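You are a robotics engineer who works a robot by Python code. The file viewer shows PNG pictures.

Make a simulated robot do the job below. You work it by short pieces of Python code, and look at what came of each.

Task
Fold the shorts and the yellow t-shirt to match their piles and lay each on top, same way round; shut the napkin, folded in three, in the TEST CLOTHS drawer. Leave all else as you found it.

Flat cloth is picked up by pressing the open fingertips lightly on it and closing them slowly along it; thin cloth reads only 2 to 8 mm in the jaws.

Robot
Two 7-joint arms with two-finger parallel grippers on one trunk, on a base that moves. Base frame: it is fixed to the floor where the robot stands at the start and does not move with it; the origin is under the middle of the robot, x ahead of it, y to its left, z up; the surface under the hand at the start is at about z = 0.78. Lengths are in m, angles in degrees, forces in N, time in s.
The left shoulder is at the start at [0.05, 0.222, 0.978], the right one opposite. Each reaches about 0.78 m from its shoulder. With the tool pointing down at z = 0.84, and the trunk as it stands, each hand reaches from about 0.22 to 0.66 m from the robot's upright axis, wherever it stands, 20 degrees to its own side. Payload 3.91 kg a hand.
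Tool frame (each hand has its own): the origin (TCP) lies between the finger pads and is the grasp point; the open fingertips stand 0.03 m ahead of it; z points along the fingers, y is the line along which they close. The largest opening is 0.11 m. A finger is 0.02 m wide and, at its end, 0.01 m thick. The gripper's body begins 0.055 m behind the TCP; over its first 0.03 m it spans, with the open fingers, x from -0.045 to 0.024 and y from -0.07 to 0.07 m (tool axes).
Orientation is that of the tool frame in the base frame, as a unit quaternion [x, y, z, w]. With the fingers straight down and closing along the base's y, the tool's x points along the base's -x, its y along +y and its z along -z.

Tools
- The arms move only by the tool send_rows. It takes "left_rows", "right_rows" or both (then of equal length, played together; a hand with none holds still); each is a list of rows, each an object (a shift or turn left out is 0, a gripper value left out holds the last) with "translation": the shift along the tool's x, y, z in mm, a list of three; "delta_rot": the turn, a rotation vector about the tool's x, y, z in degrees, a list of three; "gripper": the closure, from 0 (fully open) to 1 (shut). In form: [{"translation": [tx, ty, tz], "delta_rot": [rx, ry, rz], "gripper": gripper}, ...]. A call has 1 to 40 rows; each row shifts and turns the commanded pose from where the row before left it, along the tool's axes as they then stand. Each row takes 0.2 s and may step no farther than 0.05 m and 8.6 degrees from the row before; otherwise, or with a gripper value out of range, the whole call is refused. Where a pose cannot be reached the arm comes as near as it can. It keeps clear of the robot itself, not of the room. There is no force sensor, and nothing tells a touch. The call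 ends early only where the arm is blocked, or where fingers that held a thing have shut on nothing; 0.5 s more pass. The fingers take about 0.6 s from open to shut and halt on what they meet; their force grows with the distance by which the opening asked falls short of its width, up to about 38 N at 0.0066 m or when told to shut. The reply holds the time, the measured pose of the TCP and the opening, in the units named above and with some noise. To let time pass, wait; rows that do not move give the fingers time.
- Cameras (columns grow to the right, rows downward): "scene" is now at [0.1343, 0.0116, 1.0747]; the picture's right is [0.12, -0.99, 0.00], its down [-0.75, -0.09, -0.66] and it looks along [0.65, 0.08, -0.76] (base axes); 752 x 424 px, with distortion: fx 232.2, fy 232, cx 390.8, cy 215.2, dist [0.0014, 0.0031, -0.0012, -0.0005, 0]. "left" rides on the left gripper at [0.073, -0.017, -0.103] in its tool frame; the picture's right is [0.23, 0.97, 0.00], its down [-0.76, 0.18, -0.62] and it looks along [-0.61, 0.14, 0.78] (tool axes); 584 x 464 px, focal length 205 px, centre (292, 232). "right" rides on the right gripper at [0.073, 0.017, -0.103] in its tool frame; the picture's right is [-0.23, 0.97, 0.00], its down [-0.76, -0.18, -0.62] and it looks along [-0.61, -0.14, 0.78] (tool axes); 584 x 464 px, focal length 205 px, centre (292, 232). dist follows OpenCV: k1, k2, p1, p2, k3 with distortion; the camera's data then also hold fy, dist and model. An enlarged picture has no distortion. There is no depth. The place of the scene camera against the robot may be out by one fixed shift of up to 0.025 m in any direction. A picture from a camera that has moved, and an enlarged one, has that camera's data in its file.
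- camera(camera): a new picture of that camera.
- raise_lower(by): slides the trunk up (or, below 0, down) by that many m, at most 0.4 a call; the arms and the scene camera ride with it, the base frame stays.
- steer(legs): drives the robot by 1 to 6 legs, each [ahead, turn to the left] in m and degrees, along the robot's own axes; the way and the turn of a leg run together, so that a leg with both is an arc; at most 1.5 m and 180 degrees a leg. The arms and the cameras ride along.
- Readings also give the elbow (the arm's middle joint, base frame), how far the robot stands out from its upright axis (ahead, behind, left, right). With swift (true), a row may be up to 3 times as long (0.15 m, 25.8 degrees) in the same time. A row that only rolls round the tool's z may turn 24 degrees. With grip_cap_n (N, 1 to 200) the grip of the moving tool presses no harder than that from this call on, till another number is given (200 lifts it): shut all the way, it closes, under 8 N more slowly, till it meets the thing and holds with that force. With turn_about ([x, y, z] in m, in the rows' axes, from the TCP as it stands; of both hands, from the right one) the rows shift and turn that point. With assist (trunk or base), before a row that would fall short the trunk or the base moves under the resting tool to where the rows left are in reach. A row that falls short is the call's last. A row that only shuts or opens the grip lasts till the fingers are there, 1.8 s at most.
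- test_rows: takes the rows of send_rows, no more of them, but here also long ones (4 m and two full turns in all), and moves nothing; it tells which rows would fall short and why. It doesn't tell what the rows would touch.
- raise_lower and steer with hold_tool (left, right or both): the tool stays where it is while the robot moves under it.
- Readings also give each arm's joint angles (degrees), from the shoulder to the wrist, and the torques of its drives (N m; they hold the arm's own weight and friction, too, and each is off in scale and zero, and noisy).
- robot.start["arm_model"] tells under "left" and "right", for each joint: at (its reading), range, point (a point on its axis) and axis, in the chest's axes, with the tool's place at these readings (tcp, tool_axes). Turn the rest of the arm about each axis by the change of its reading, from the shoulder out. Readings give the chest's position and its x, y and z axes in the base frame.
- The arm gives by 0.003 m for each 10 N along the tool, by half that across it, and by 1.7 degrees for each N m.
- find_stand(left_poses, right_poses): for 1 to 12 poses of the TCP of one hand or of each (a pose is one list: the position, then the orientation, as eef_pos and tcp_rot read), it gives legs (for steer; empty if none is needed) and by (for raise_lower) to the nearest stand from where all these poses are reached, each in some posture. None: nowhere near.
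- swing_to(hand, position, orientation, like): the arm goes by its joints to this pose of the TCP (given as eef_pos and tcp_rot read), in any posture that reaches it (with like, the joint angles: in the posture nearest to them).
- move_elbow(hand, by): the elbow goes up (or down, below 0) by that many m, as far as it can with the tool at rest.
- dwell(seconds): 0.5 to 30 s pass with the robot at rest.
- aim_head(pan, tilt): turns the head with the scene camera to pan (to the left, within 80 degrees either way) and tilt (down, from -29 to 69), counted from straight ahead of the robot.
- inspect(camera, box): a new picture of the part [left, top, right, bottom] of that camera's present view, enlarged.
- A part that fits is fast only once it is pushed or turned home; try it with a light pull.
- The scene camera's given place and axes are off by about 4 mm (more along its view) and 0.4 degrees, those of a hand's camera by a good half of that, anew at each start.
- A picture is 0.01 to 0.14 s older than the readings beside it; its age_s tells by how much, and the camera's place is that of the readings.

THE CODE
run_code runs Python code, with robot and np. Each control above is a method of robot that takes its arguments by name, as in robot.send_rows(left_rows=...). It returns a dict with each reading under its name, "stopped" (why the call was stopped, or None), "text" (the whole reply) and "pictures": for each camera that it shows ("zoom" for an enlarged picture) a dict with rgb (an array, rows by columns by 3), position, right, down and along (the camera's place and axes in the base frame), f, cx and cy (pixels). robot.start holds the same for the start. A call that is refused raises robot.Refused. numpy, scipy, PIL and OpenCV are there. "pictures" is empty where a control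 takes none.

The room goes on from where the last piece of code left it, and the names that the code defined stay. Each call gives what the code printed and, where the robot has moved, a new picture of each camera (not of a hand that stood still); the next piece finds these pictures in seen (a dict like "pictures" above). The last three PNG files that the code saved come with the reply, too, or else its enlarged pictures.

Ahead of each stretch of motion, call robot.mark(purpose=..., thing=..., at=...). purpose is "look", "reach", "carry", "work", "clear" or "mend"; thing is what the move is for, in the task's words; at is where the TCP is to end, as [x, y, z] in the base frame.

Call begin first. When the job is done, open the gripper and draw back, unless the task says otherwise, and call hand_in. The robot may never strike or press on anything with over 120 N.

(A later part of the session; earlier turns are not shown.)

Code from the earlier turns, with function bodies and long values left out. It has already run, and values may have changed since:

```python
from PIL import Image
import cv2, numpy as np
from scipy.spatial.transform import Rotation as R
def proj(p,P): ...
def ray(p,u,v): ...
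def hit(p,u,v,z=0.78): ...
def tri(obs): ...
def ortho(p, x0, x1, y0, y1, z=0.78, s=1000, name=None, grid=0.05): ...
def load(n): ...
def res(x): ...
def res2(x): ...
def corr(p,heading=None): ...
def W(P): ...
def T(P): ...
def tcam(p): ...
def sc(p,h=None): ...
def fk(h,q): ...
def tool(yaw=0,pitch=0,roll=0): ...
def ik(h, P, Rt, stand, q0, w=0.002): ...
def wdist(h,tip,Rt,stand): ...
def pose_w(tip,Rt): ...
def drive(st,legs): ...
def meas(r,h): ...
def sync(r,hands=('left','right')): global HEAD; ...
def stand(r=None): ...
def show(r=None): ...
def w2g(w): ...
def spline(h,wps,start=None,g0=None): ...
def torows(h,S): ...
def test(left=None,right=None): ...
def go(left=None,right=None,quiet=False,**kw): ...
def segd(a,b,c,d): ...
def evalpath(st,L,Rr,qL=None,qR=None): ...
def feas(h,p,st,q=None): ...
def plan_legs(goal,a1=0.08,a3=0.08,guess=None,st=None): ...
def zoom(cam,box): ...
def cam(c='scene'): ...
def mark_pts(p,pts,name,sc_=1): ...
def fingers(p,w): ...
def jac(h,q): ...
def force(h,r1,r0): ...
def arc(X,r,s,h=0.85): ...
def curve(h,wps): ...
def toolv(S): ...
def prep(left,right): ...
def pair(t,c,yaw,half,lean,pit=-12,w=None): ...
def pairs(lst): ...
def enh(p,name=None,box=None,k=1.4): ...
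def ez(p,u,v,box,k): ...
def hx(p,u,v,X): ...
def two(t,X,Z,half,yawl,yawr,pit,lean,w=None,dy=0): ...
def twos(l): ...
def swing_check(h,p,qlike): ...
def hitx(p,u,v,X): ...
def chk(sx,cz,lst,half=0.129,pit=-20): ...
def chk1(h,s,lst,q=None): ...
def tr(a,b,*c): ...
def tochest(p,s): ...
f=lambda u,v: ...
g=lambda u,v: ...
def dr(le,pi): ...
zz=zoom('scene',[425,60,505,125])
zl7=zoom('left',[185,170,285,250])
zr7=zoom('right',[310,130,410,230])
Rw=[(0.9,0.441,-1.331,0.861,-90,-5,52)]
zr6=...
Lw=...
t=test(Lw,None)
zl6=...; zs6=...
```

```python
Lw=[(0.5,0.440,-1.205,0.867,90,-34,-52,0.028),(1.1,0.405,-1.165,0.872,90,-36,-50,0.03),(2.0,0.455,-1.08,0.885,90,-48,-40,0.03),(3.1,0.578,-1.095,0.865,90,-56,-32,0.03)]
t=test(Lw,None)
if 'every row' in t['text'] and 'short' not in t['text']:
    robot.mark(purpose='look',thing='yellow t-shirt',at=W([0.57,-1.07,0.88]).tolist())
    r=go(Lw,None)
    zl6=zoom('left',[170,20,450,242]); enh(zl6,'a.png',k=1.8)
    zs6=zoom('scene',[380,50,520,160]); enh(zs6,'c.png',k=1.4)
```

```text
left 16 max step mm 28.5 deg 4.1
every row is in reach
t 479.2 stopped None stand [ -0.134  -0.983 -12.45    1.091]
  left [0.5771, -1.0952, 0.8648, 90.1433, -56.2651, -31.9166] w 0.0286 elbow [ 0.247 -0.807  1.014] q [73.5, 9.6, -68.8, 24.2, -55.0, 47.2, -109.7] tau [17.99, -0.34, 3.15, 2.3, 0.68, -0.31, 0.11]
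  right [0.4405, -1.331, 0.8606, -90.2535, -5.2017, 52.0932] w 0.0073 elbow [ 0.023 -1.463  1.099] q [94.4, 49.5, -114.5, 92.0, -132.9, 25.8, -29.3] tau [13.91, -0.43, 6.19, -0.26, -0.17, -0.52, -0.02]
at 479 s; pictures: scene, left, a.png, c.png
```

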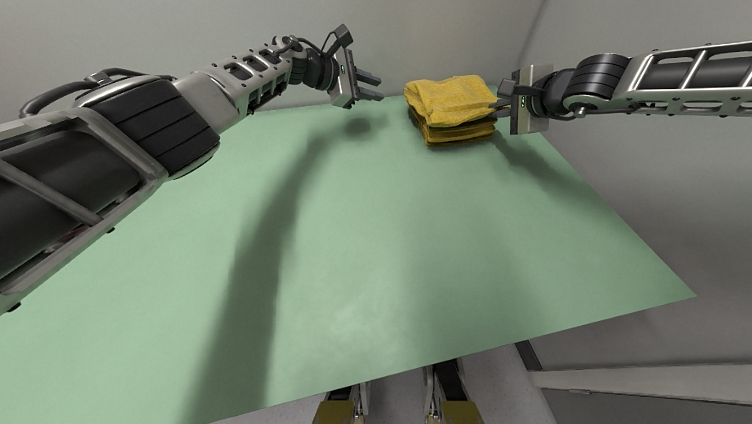

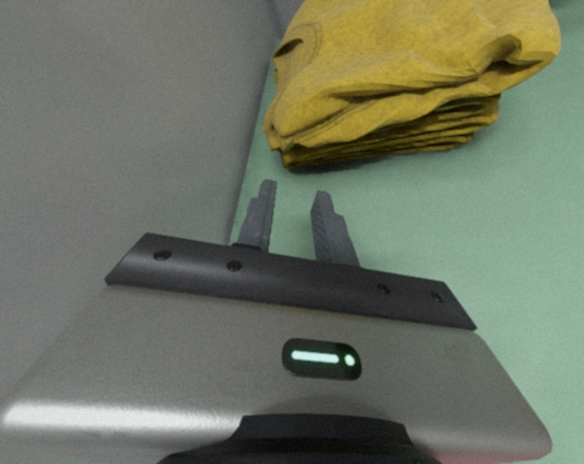

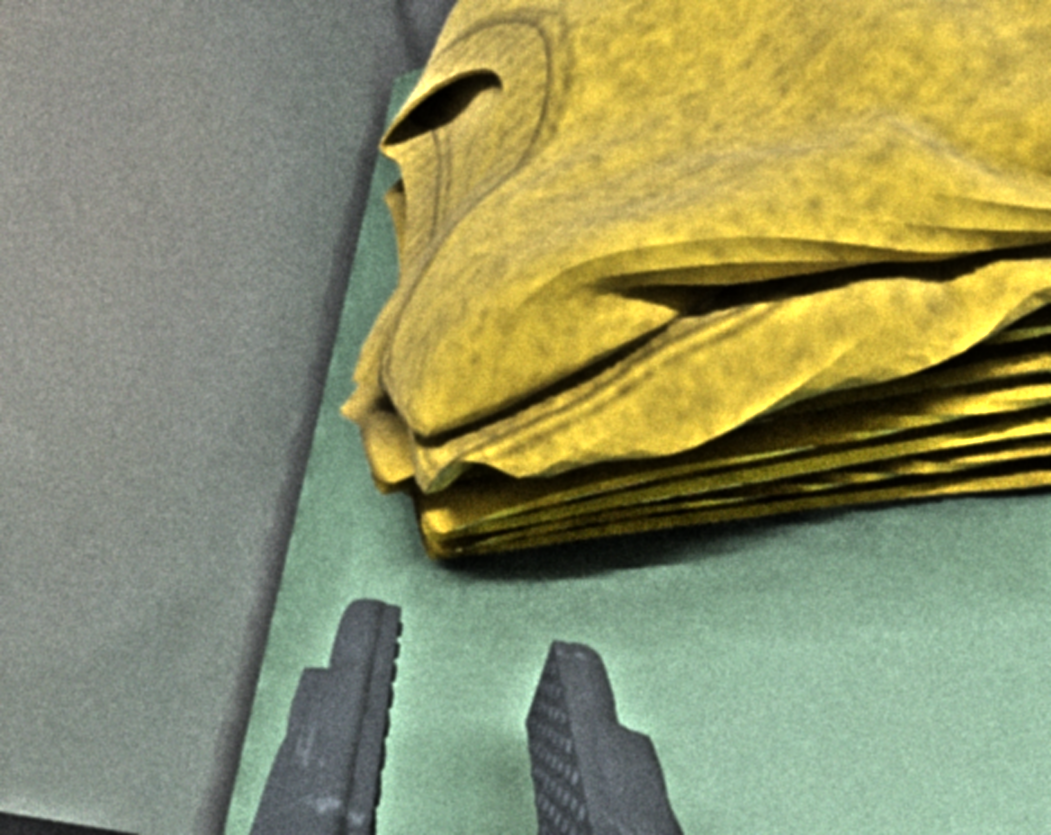

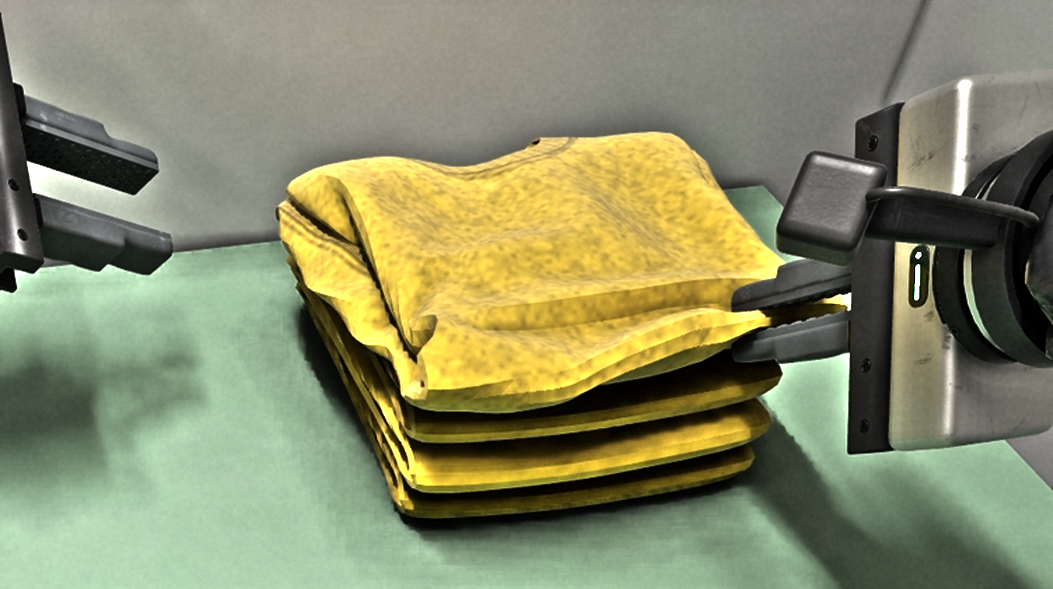

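```python
pl=cam('left')
print('shoulder L',tr((zs6,287/1.4,192/1.4),(zl6,425/1.8,436/1.8)))
print('hem L',tr((zs6,277/1.4,210/1.4),(zl6,425/1.8,488/1.8)))
print('neck',tr((zs6,535/1.4,143/1.4),(zl6,492/1.8,76/1.8)))
print('crest L',tr((zs6,330/1.4,178/1.4),(zl6,590/1.8,280/1.8)))
print('bulge L',tr((zs6,322/1.4,297/1.4),(zl6,700/1.8,445/1.8)))
print('near L',tr((zs6,408/1.4,398/1.4),(pl,556,58)))
print('pile near L',tr((zs6,408/1.4,435/1.4),(pl,500,98)))
for nm,(u,v) in {'collar tip R':(381,147),'collar tip L':(342,410),'pile collar R':(386,193),'x':(380,488)}.items():
    print(nm,[np.round(hit(zl6,u/1.8,v/1.8,zz),3).tolist() for zz in (0.835,0.85,0.865)])
zl8=zoom('left',[250,0,584,200]); enh(zl8,'a.png',k=1.8)
```

```text
shoulder L ([0.599, -1.1665, 0.8577], [[-0.4, 0.7], [-0.5, -1.1]])
hem L ([0.6037, -1.1626, 0.8464], [[-1.3, 1.9], [-1.2, -3.2]])
neck ([0.5951, -1.2891, 0.8668], [[-2.1, 5.6], [-3.4, -8.0]])
crest L ([0.5539, -1.1728, 0.8833], [[-1.5, 2.8], [-1.8, -5.5]])
bulge L ([0.5361, -1.1679, 0.8392], [[-1.0, 1.1], [-0.5, -2.3]])
near L ([0.4231, -1.1741, 0.863], [[4.3, -5.2], [-0.3, 6.9]])
pile near L ([0.4356, -1.1816, 0.8355], [[3.7, -3.9], [0.1, 4.5]])
collar tip R [[0.652, -1.33, 0.835], [0.639, -1.301, 0.85], [0.626, -1.271, 0.865]]
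collar tip L [[0.643, -1.207, 0.835], [0.631, -1.189, 0.85], [0.619, -1.172, 0.865]]
pile collar R [[0.645, -1.304, 0.835], [0.633, -1.277, 0.85], [0.621, -1.249, 0.865]]
x [[0.624, -1.174, 0.835], [0.614, -1.16, 0.85], [0.604, -1.145, 0.865]]
at 479 s; pictures: a.png
```

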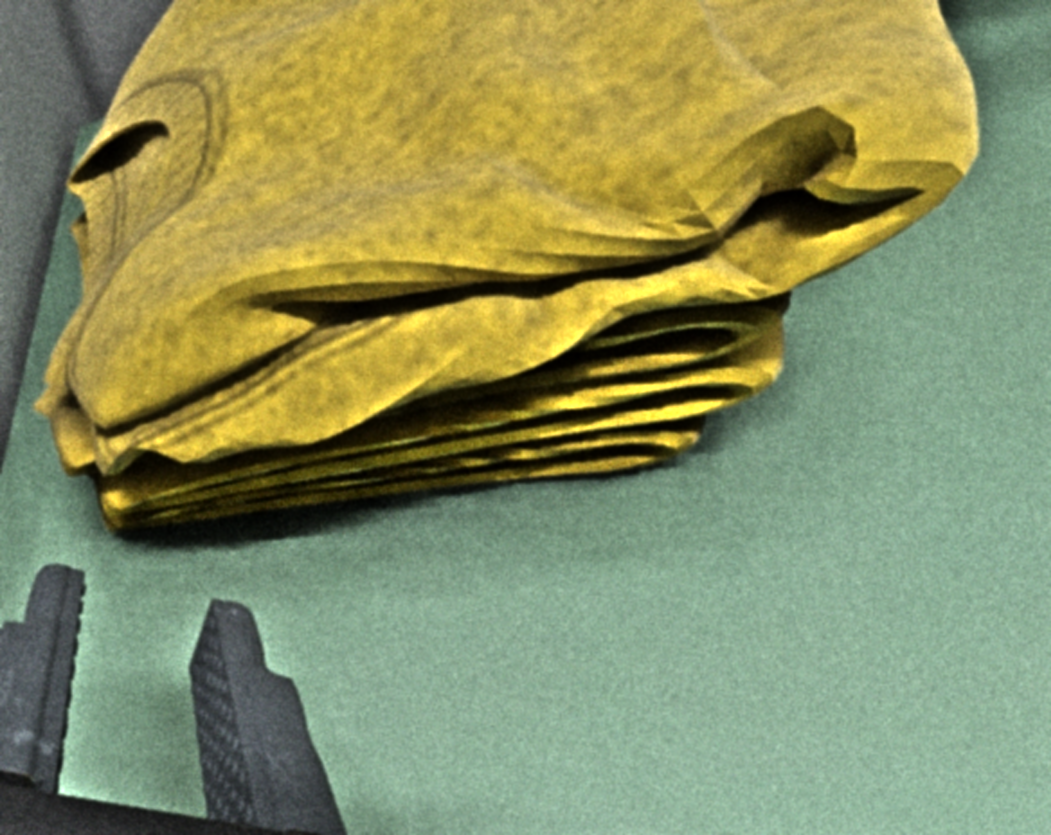

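```python
Lw=[(0.8,0.56,-1.14,0.905,105,-60,-15,0.04),(1.5,0.556,-1.218,0.903,120,-62,0,0.04),(2.3,0.556,-1.222,0.858,120,-62,0,0.04),(3.3,0.556,-1.222,0.857,120,-62,0,0.04),(4.0,0.55,-1.21,0.905,119,-62,0,0.04),(5.0,0.53,-1.10,0.905,100,-58,-15,0.04)]
Rw=[(2.2,0.441,-1.331,0.861,-90,-5,52,0.0),(2.7,0.440,-1.331,0.867,-90,-5,52,0.028),(3.3,0.402,-1.325,0.872,-90,-5,52,0.03),(4.0,0.395,-1.30,0.915,-90,-6,50,0.03),(5.0,0.42,-1.30,0.95,-90,-8,48,0.03)]
t=test(Lw,Rw)
if 'every row' in t['text'] and 'short' not in t['text']:
    robot.mark(purpose='work',thing='yellow t-shirt',at=W([0.543,-1.2,0.872]).tolist())
    r=go(Lw,Rw)
    zl8=zoom('left',[230,0,564,260]); enh(zl8,'a.png',k=1.8)
    zs6=zoom('scene',[380,50,520,160]); enh(zs6,'c.png',k=1.4)
```

```text
left 26 max step mm 29.0 deg 7.6
right 26 max step mm 17.1 deg 0.8
every row is in reach
t 484.8 stopped None stand [ -0.134  -0.983 -12.55    1.093]
  left [0.5293, -1.1003, 0.9049, 99.7992, -57.8168, -14.9858] w 0.0385 elbow [ 0.251 -0.732  1.04 ] q [78.6, 24.4, -82.9, 57.5, -61.1, 36.6, -64.5] tau [16.27, -0.68, 6.36, 0.7, 0.58, -0.51, 0.03]
  right [0.4194, -1.2998, 0.9503, -89.7917, -7.8305, 47.9298] w 0.0304 elbow [ 0.009 -1.467  1.147] q [108.0, 51.2, -113.4, 99.3, -108.5, 36.3, -44.7] tau [13.13, -1.3, 6.34, -0.6, -0.31, -0.67, 0.07]
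at 485 s; pictures: scene, right, left, a.png, c.png
```

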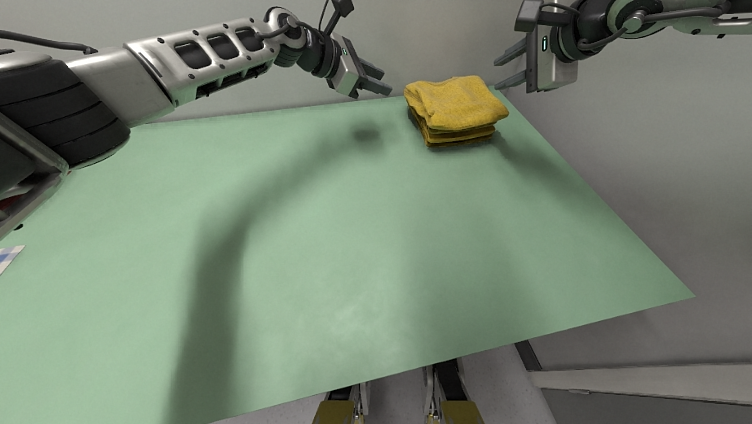

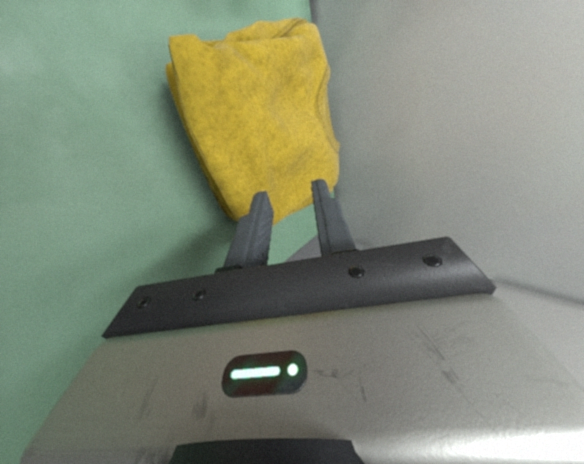

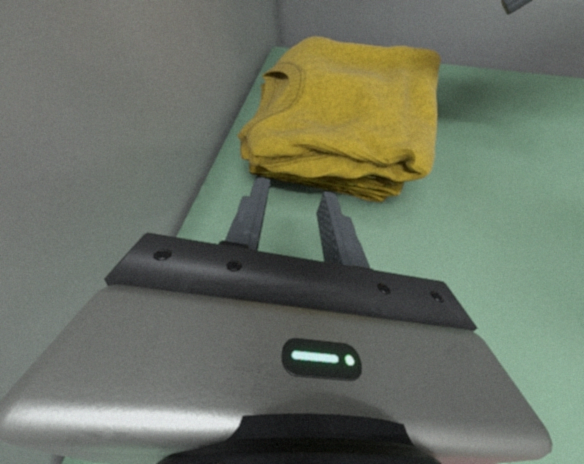

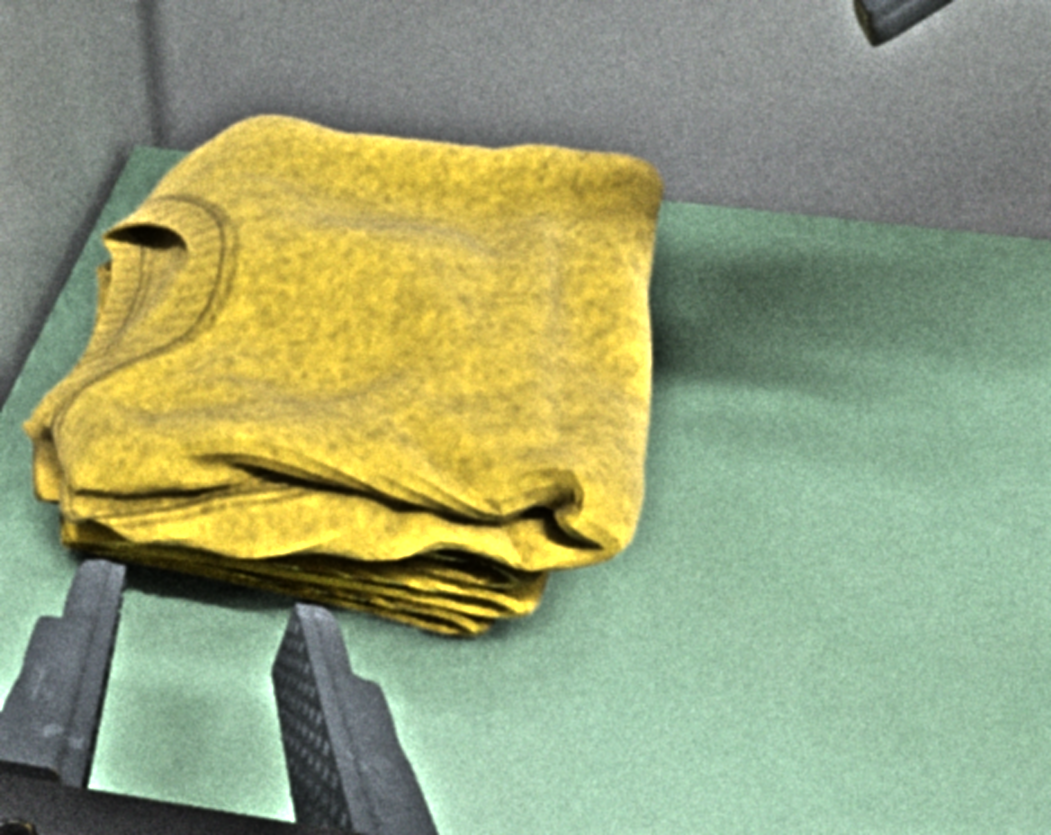

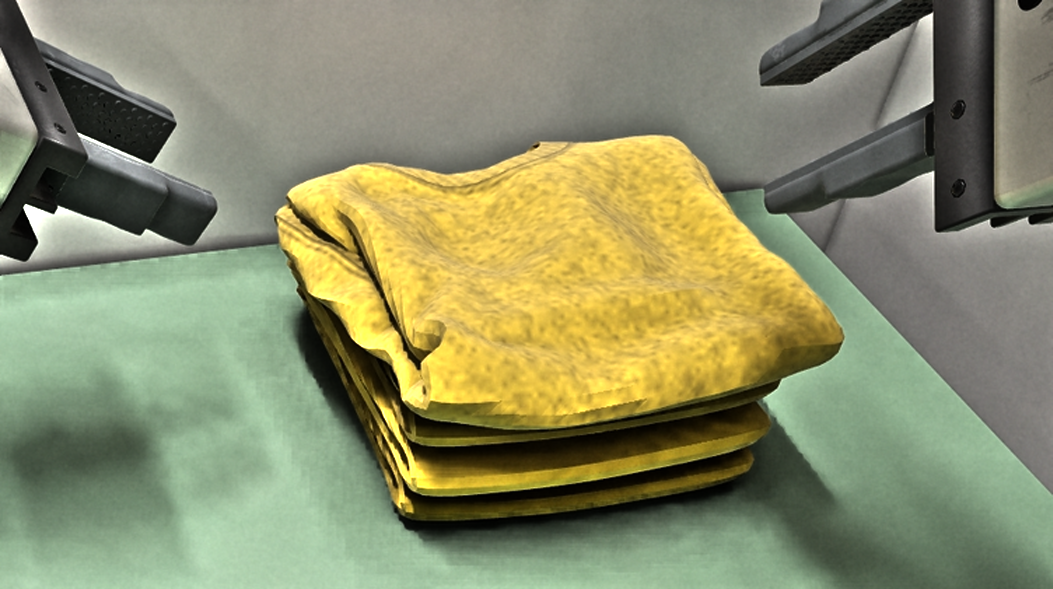

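```python
pr=cam('right'); zr8=zoom('right',[130,0,400,240]); enh(zr8,'a.png',k=1.7)
print('near R',tr((zs6,842/1.4,338/1.4),(zl8,662/1.8,180/1.8)))
print('near L',tr((zs6,412/1.4,402/1.4),(zl8,620/1.8,552/1.8)))
print('far R',tr((zs6,668/1.4,137/1.4),(zl8,270/1.8,115/1.8)))
print('shoulder L',tr((zs6,287/1.4,194/1.4),(zl8,72/1.8,490/1.8)))
print('crest L',tr((zs6,357/1.4,165/1.4),(zl8,140/1.8,405/1.8)))
o1=ortho(zs6,0.38,0.68,-1.42,-1.12,z=0.862,s=2000,grid=0.02); o2=ortho(zl8,0.38,0.68,-1.42,-1.12,z=0.862,s=2000,grid=0.02); o3=ortho(zr8,0.38,0.68,-1.42,-1.12,z=0.862,s=2000,grid=0.02)
Image.fromarray(np.hstack([o1,o2,o3])).save('b.png')
```

```text
near R ([0.4186, -1.3598, 0.8652], [[-0.9, 1.1], [0.4, -1.3]])
near L ([0.4207, -1.1757, 0.8638], [[5.1, -4.6], [-1.8, 6.8]])
far R ([0.5743, -1.3482, 0.8783], [[0.1, -0.2], [-0.0, 0.3]])
shoulder L ([0.5976, -1.1663, 0.8592], [[-0.4, 0.4], [-0.0, -0.6]])
crest L ([0.5786, -1.1931, 0.8773], [[-2.0, 2.6], [-0.1, -3.6]])
at 485 s; pictures: a.png, b.png
```

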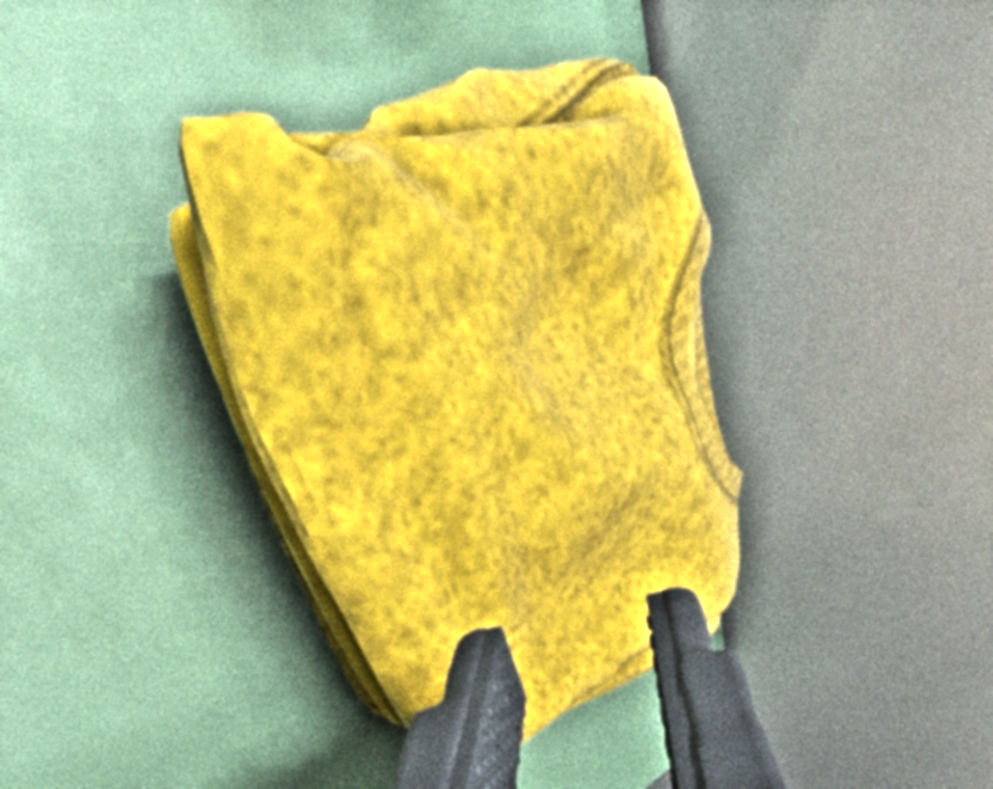

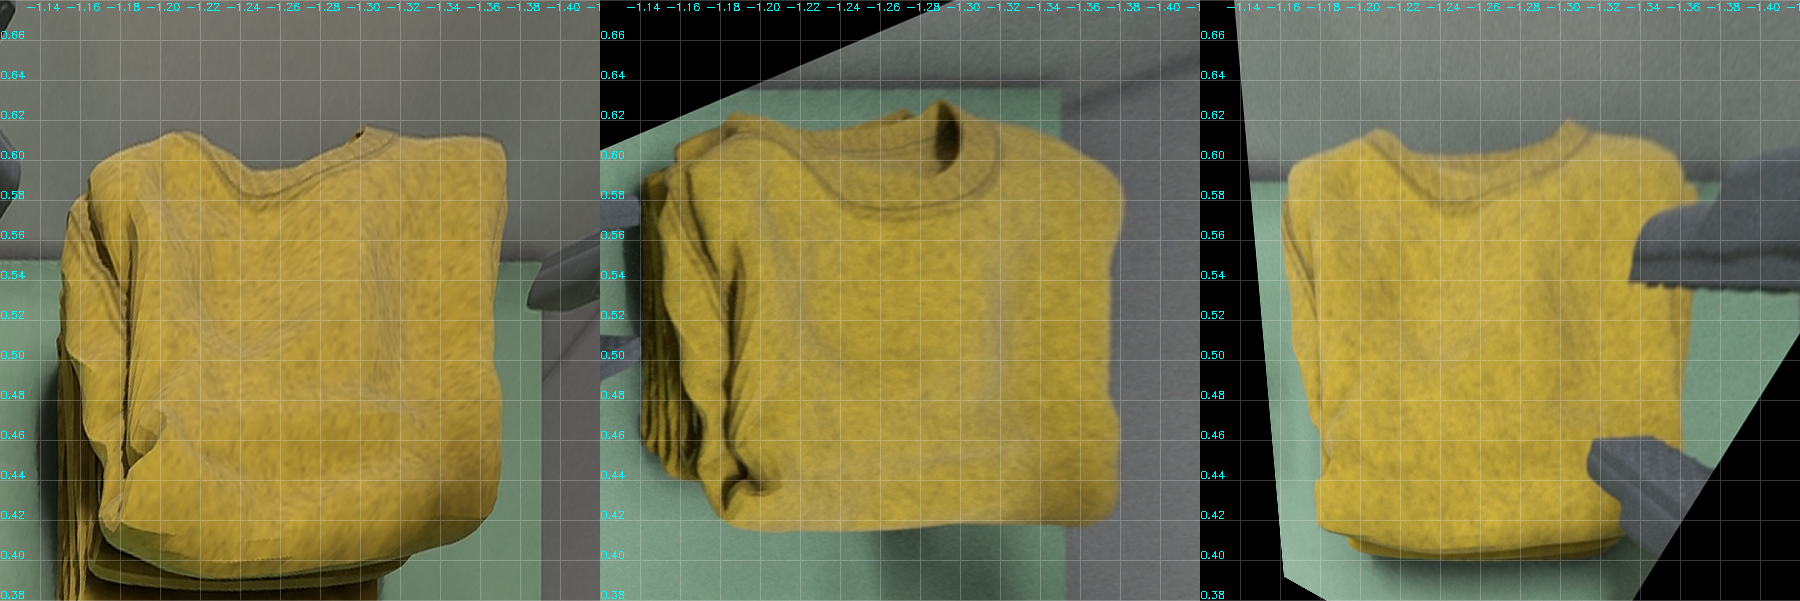

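```python
print(T([0,0,0]))
s=stand(); Rs=R.from_euler('z',s[2],degrees=True)
def rb(a,l,z): return tuple(np.array([s[0],s[1],0])+Rs.apply([a,l,z]))
Lw=[(1.2,0.46,-0.95,0.905,90,-38,-15,0.036),(2.2,*rb(0.47,0.22,0.885),90+s[2],-18,-12,0.036)]
Rw=[(1.0,0.33,-1.27,0.93,-95,-12,30,0.036),(2.2,*rb(0.44,-0.19,0.885),-90+s[2],-14,12,0.036)]
t=test(Lw,Rw)
lg=[[-0.10,12.5],[-0.08,90],[0.72,0],[0.10,-90]]
print(drive(s[:3],lg[:2]),drive(s[:3],lg))
```

```text
[-0.455 -0.282  0.   ]
left 11 max step mm 31.2 deg 5.1
right 11 max step mm 20.9 deg 4.3
every row is in reach
[-0.284 -1.023 89.95 ] [-0.22  -0.239 -0.05 ]
at 485 s; pictures: scene
```

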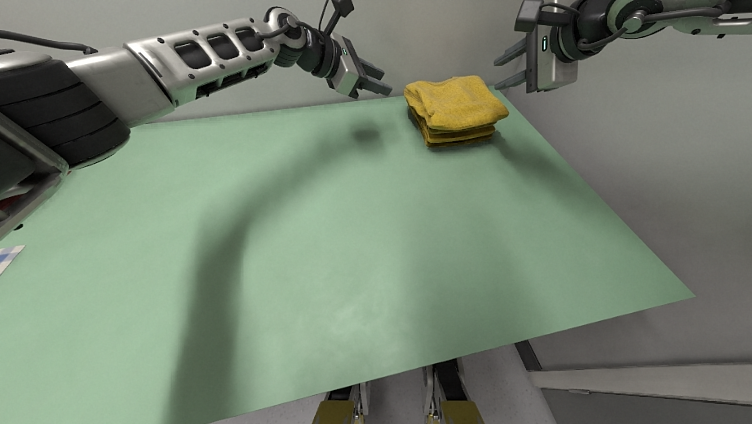

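```python
Lw=[(1.1,0.46,-0.98,0.905,90,-38,-15,0.036),(2.1,*rb(0.49,0.15,0.885),90+s[2],-18,-8,0.036)]
Rw=[(1.0,0.36,-1.245,0.93,-95,-10,30,0.036),(2.1,*rb(0.49,-0.13,0.885),-90+s[2],-14,8,0.036)]
t=test(Lw,Rw)
lg=[[-0.10,12.5],[-0.10,90],[0.775,0],[0.035,-90],[0.052,0]]
print(drive(s[:3],lg[:2]),drive(s[:3],lg))
if 'every row' in t['text'] and 'short' not in t['text']:
    robot.mark(purpose='clear',thing='yellow t-shirt',at=W([0.375,-0.935,0.915]).tolist())
    r=go(Lw,Rw)
    robot.mark(purpose='reach',thing='napkin',at=W([0.32,-0.115,0.81]).tolist())
    r=robot.raise_lower(by=0.11); sync(r)
    r=robot.steer(legs=lg); sync(r); show(r)
```

```text
left 11 max step mm 27.5 deg 5.2
right 11 max step mm 17.6 deg 4.9
every row is in reach
[-0.297 -1.035 89.95 ] [-0.222 -0.238 -0.05 ]
t 487.5 stopped None stand [ -0.134  -0.983 -12.45    1.091]
  left [0.3769, -0.9424, 0.8849, 77.3332, -18.0043, -8.2538] w 0.0356 elbow [ 0.215 -0.623  1.122] q [99.5, 46.8, -102.5, 98.6, -78.5, 64.6, -42.6] tau [13.17, -1.49, 6.72, -1.02, 0.26, -0.27, 0.01]
  right [0.3152, -1.2164, 0.885, -102.5861, -13.9975, 7.8001] w 0.0364 elbow [ 0.051 -1.436  1.152] q [106.8, 40.9, -111.6, 98.5, -76.5, 62.2, -37.3] tau [13.32, -1.62, 6.03, -1.13, -0.02, -0.33, 0.02]
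t 502.8 stopped None stand [-0.218 -0.234 -0.35   1.204]
  left [0.2736, -0.0868, 0.9948, 89.58, -18.0156, -8.1055] w 0.0356 elbow [0.048 0.191 1.232] q [98.5, 46.8, -101.7, 98.4, -79.2, 64.9, -42.4] tau [12.74, -0.83, 6.72, -0.68, 0.25, -0.31, 0.0]
  right [0.2705, -0.3671, 0.995, -90.5455, -14.0572, 7.7128] w 0.0364 elbow [ 0.059 -0.637  1.265] q [106.6, 40.8, -111.9, 98.6, -76.9, 61.8, -37.2] tau [13.66, -0.67, 5.99, -1.07, 0.06, -0.28, -0.04]
at 503 s; pictures: scene, right, left
```

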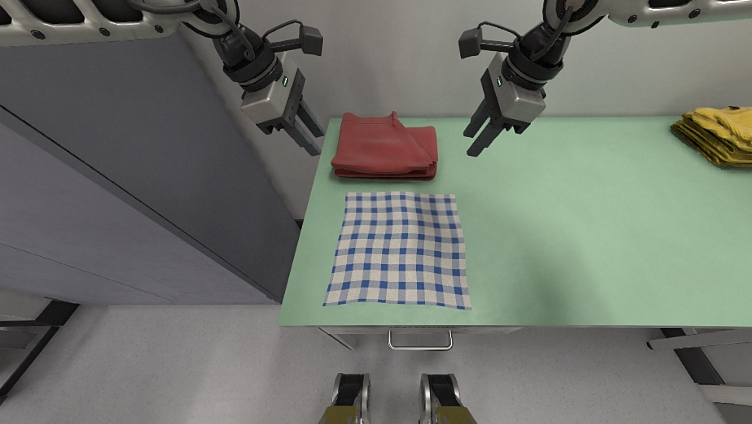

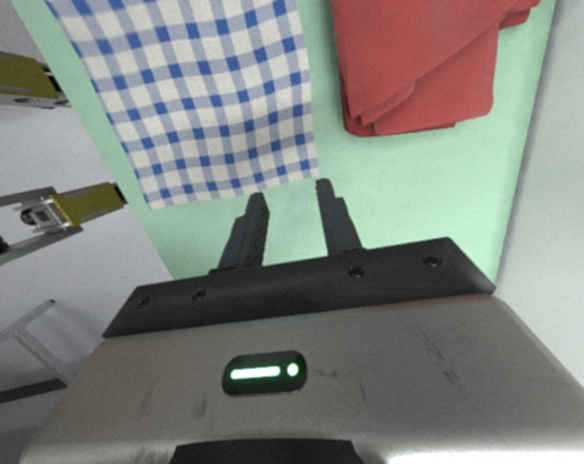

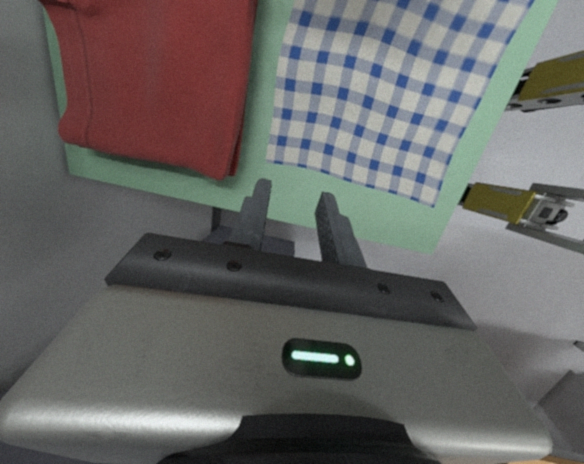

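```python
zn=zoom('scene',[270,180,530,330]); ortho(zn,-0.03,0.42,-0.45,-0.02,z=0.781,s=2000,name='a.png',grid=0.05)
pl=cam('left'); pr=cam('right')
o1=ortho(pl,-0.03,0.42,-0.25,-0.02,z=0.781,s=2000); o2=ortho(pr,-0.03,0.42,-0.45,-0.22,z=0.781,s=2000)
Image.fromarray(np.hstack([o1,o2])).save('b.png')
zsrt=zoom('scene',[315,100,455,190]); enh(zsrt,'c.png',k=1.2)
```

```text
at 503 s; pictures: a.png, b.png, c.png
```

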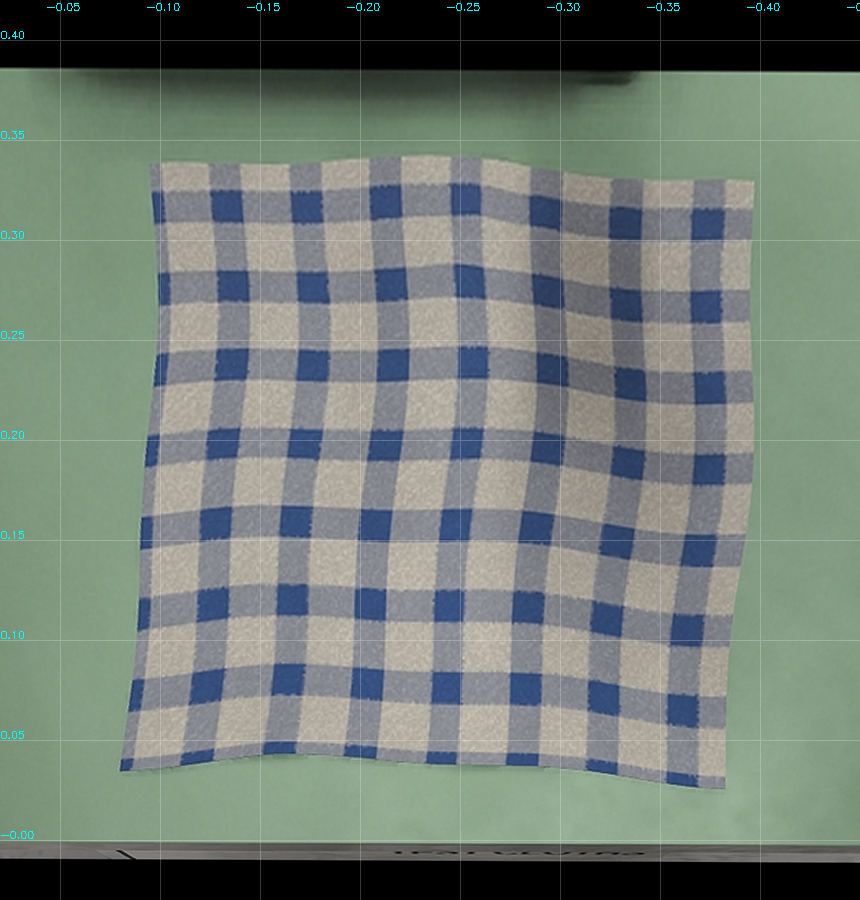

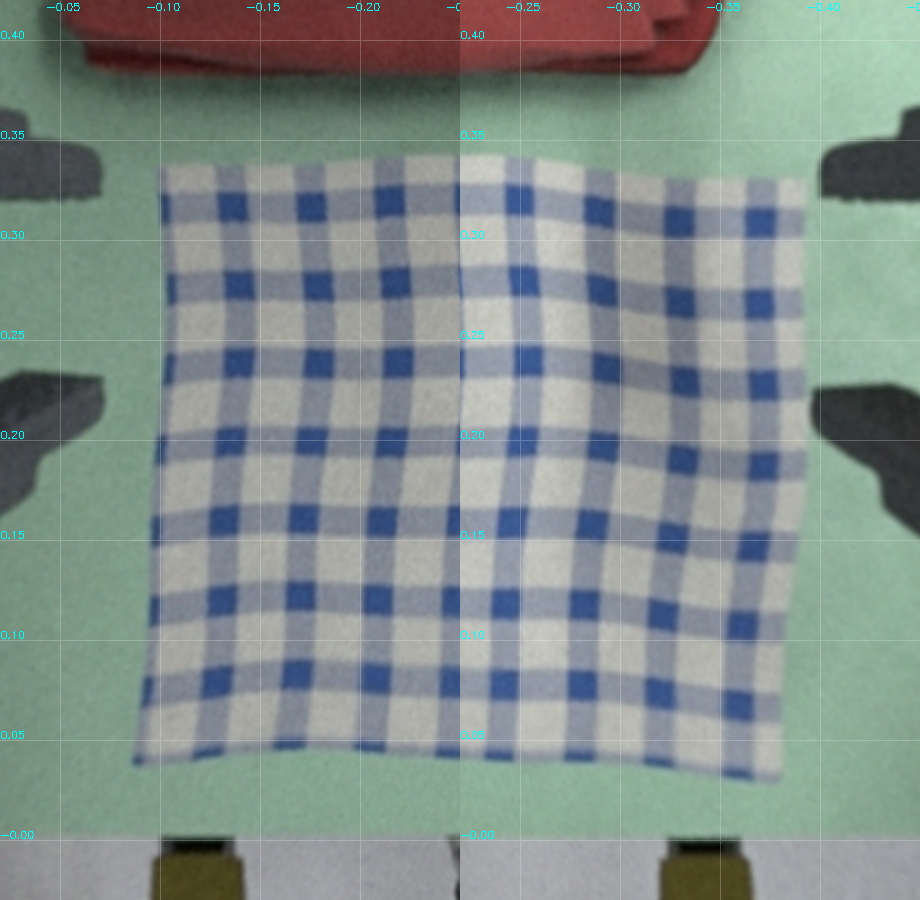

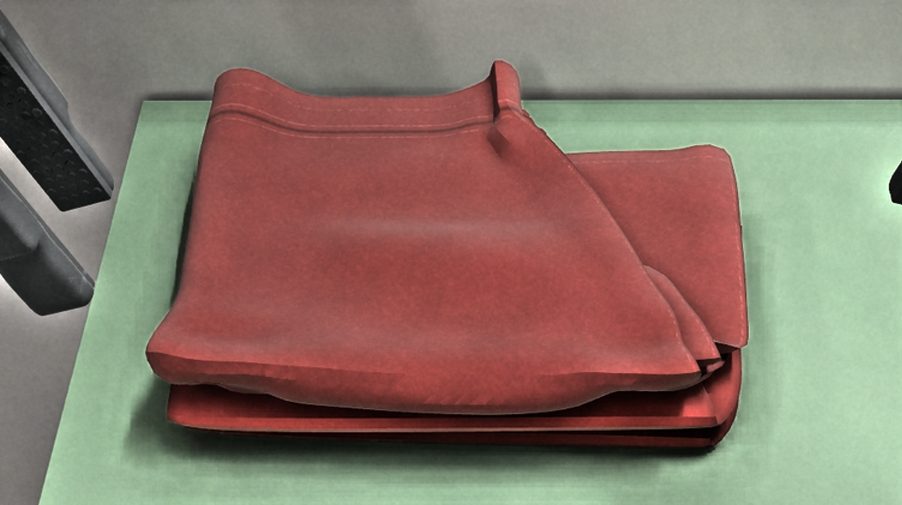

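```python
Lw=[(1.0,0.312,-0.117,0.88,89,-9,-3,0.032),(1.7,0.326,-0.124,0.80,89,-6,0,0.032),(2.2,0.326,-0.124,0.779,89,-6,0,0.032),(2.4,0.326,-0.124,0.7788,89,-6,0,0.032),(3.8,0.311,-0.1237,0.7788,89,-6,0,0.0),(4.1,0.3105,-0.1237,0.7793,89,-6,0,0.0),(4.8,0.300,-0.123,0.815,89,-6,-5,0.0)]
Rw=[(1.0,0.305,-0.369,0.88,-91,-8,3,0.032),(1.7,0.318,-0.369,0.80,-91,-6,0,0.032),(2.2,0.318,-0.369,0.779,-91,-6,0,0.032),(2.4,0.318,-0.369,0.7788,-91,-6,0,0.032),(3.8,0.303,-0.3687,0.7788,-91,-6,0,0.0),(4.1,0.3025,-0.3687,0.7793,-91,-6,0,0.0),(4.8,0.292,-0.3685,0.815,-91,-6,5,0.0)]
t=test(Lw,Rw)
if 'every row' in t['text'] and 'short' not in t['text']:
    robot.mark(purpose='reach',thing='napkin',at=W([0.311,-0.12,0.809]).tolist())
    r=go(Lw,Rw)
    zl6=zoom('left',[200,60,420,235]); enh(zl6,'a.png',k=1.4)
    zr6=zoom('right',[170,60,390,235]); enh(zr6,'b.png',k=1.4)
```

```text
left 24 max step mm 29.0 deg 2.5
right 24 max step mm 27.8 deg 2.0
every row is in reach
t 508.3 stopped None stand [-0.218 -0.234 -0.35   1.205]
  left [0.2996, -0.1232, 0.8155, 88.8239, -5.9885, -4.6835] w 0.0018 elbow [0.107 0.093 1.16 ] q [82.2, 24.2, -111.8, 74.7, -90.3, 56.4, -39.4] tau [15.03, 0.31, 5.67, -0.63, 0.0, -0.03, 0.03]
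  right [0.2918, -0.3687, 0.8156, -91.1233, -6.2556, 4.9897] w 0.0018 elbow [ 0.104 -0.573  1.182] q [87.3, 26.3, -120.3, 78.6, -86.0, 50.7, -37.5] tau [14.67, 0.14, 5.15, -0.59, 0.01, 0.08, -0.04]
at 508 s; pictures: scene, right, left, a.png, b.png
```

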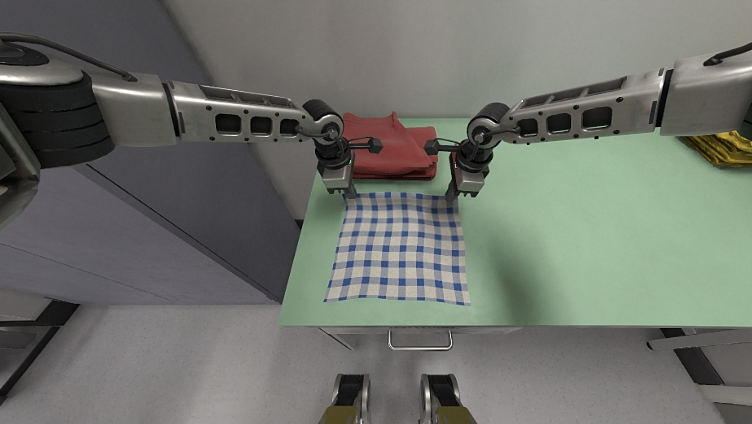

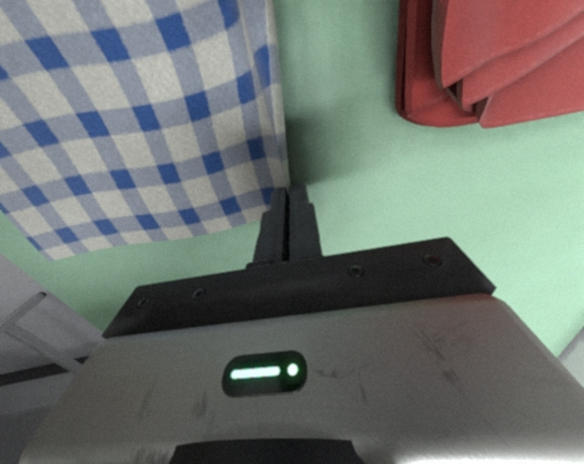

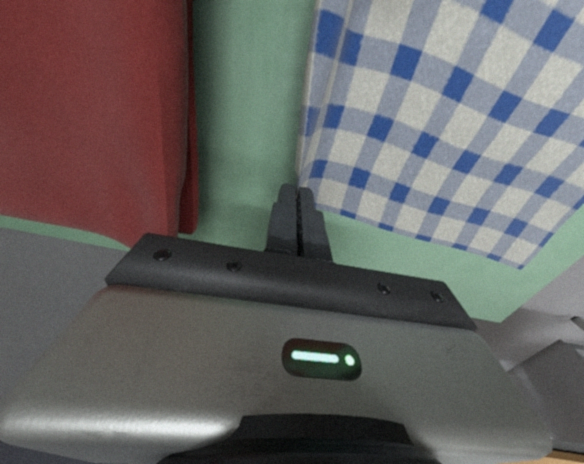

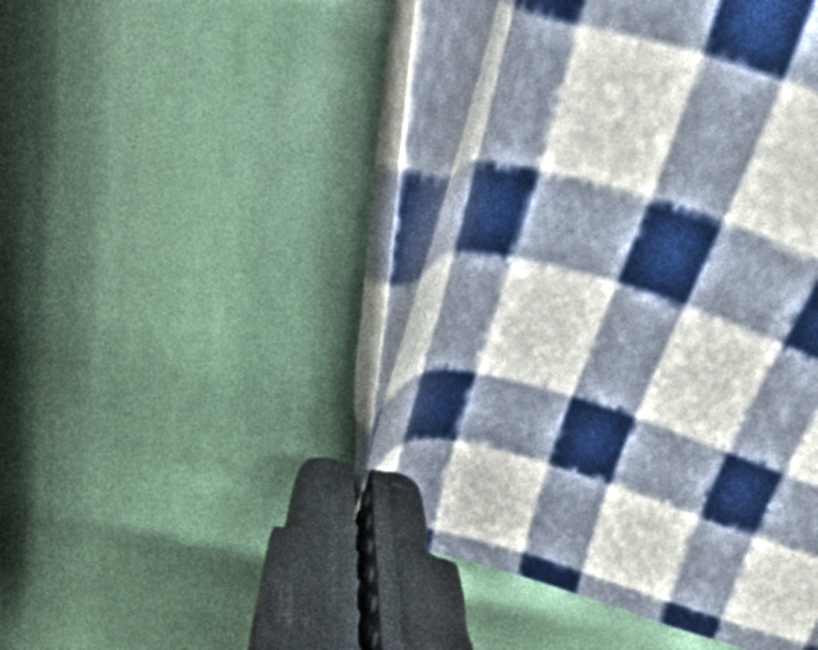

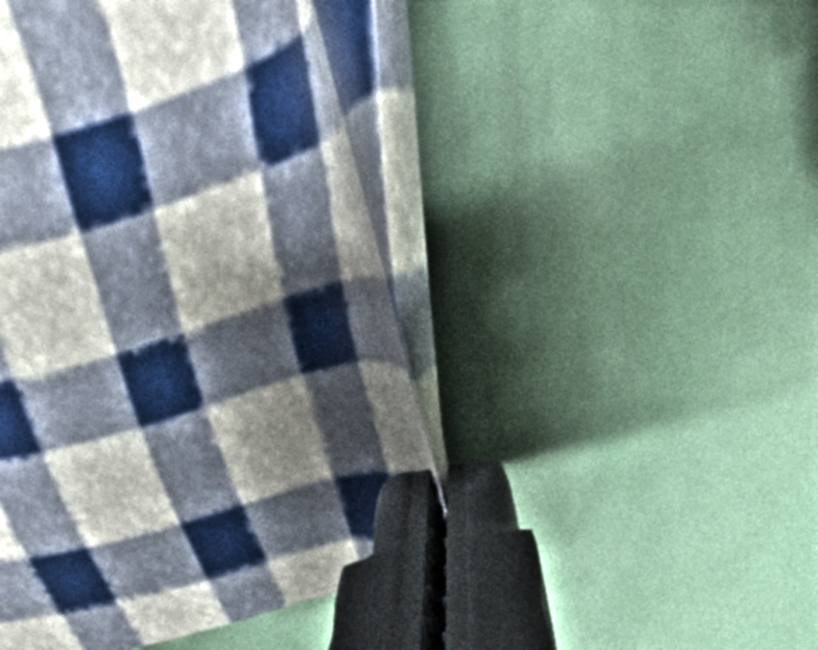

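```python
Lw=[(0.6,0.268,-0.122,0.835,89,-6,-12),(1.2,0.225,-0.120,0.830,89,-6,-21),(1.9,0.188,-0.118,0.797,89,-6,-30)]
Rw=[(0.6,0.260,-0.3675,0.835,-91,-6,12),(1.2,0.217,-0.3655,0.830,-91,-6,21),(1.9,0.180,-0.3635,0.797,-91,-6,30)]
t=test(Lw,Rw)
if 'every row' in t['text'] and 'short' not in t['text']:
    robot.mark(purpose='work',thing='napkin',at=W([0.165,-0.115,0.82]).tolist())
    r=go(Lw,Rw)
    zn=zoom('scene',[270,180,530,330]); ortho(zn,-0.03,0.32,-0.45,-0.02,z=0.783,s=2200,name='a.png',grid=0.02)
```

```text
left 10 max step mm 17.8 deg 3.0
right 10 max step mm 17.8 deg 3.0
every row is in reach
t 510.8 stopped None stand [-0.218 -0.234 -0.35   1.205]
  left [0.1877, -0.1178, 0.7969, 88.7749, -5.9739, -29.8601] w 0.0018 elbow [0.067 0.156 1.132] q [75.4, 37.7, -121.3, 117.1, -156.9, 60.0, 15.8] tau [10.21, 0.13, 4.71, 1.45, -0.24, 0.37, 0.02]
  right [0.1804, -0.3638, 0.7971, -90.6717, -5.7953, 29.9268] w 0.0018 elbow [ 0.067 -0.626  1.144] q [78.5, 37.9, -126.0, 118.9, -158.3, 59.9, 20.8] tau [11.16, 1.07, 3.72, 1.81, -0.27, 0.29, -0.01]
at 511 s; pictures: scene, right, left, a.png
```

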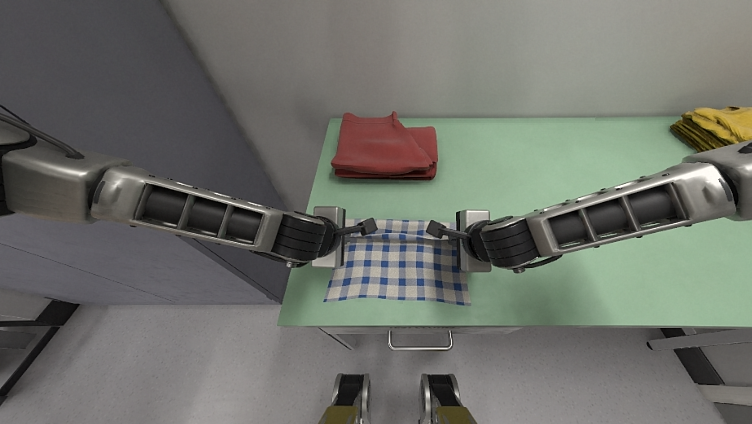

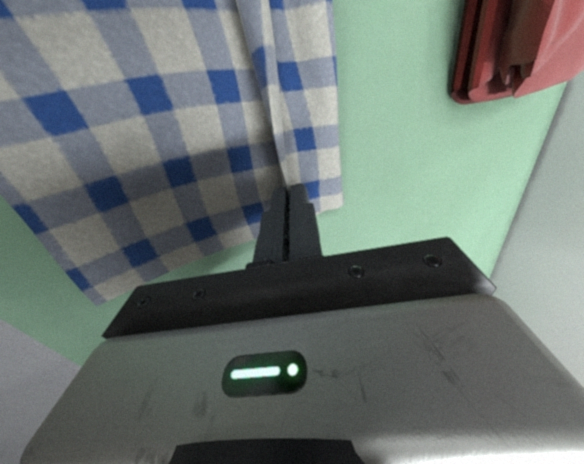

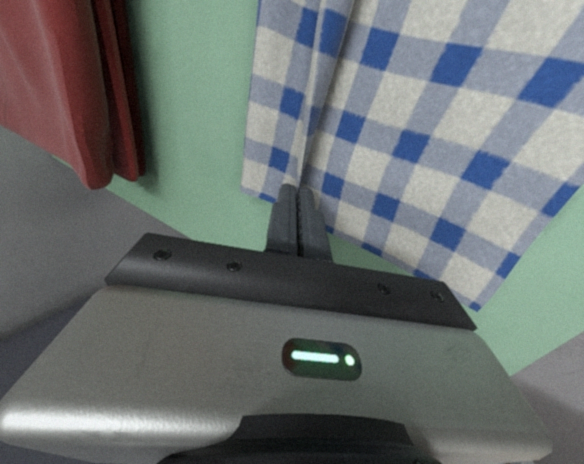

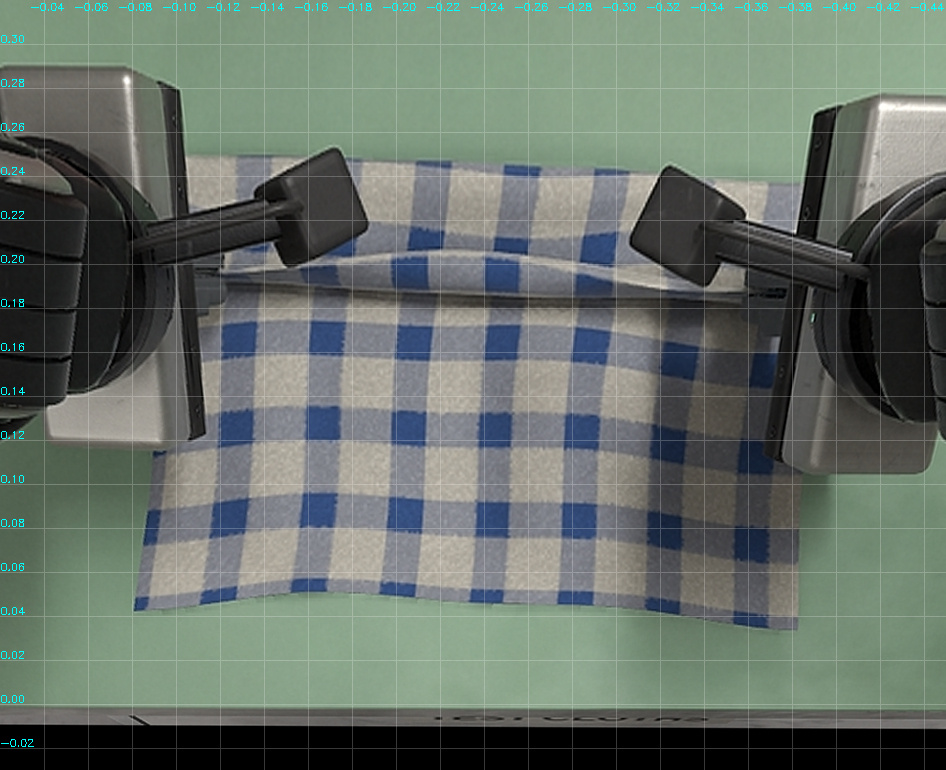

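```python
Lw=[(0.3,0.184,-0.118,0.794,89,-6,-29,0.0),(0.9,0.170,-0.118,0.798,89,-6,-26,0.028),(1.5,0.140,-0.117,0.80,89,-6,-18,0.028),(2.2,0.095,-0.114,0.845,89,-8,-8,0.032),(2.9,0.06,-0.111,0.84,89,-8,0,0.032)]
Rw=[(0.3,0.177,-0.3635,0.794,-91,-6,29,0.0),(0.9,0.163,-0.3635,0.798,-91,-6,26,0.028),(1.5,0.133,-0.363,0.80,-91,-6,18,0.028),(2.2,0.087,-0.36,0.845,-91,-8,8,0.032),(2.9,0.05,-0.357,0.84,-91,-8,0,0.032)]
t=test(Lw,Rw)
if 'every row' in t['text'] and 'short' not in t['text']:
    robot.mark(purpose='reach',thing='napkin',at=W([0.057,-0.108,0.809]).tolist())
    r=go(Lw,Rw)
    zn=zoom('scene',[270,180,530,330]); ortho(zn,-0.03,0.32,-0.45,-0.02,z=0.783,s=2200,name='a.png',grid=0.02)
    pl=cam('left'); pr=cam('right')
    o1=ortho(pl,-0.02,0.28,-0.235,-0.05,z=0.781,s=2400,grid=0.02); o2=ortho(pr,-0.02,0.28,-0.42,-0.235,z=0.781,s=2400,grid=0.02)
    Image.fromarray(np.hstack([o1,o2])).save('b.png')
```

```text
left 15 max step mm 21.6 deg 3.0
right 15 max step mm 21.8 deg 3.0
every row is in reach
t 514.2 stopped None stand [-0.218 -0.234 -0.35   1.203]
  left [0.0596, -0.1111, 0.8404, 89.1361, -8.0261, 0.1915] w 0.0307 elbow [0.058 0.181 1.18 ] q [86.7, 43.8, -121.6, 130.9, -115.7, 58.8, 2.5] tau [9.24, -0.87, 4.56, 1.78, 0.08, -0.11, 0.07]
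  right [0.0502, -0.3576, 0.8398, -90.7804, -8.0314, 0.1975] w 0.032 elbow [ 0.055 -0.65   1.179] q [86.6, 43.7, -122.6, 132.8, -118.5, 59.1, 6.6] tau [9.63, -0.35, 4.08, 1.9, 0.03, -0.17, -0.06]
at 514 s; pictures: scene, right, left, a.png, b.png
```

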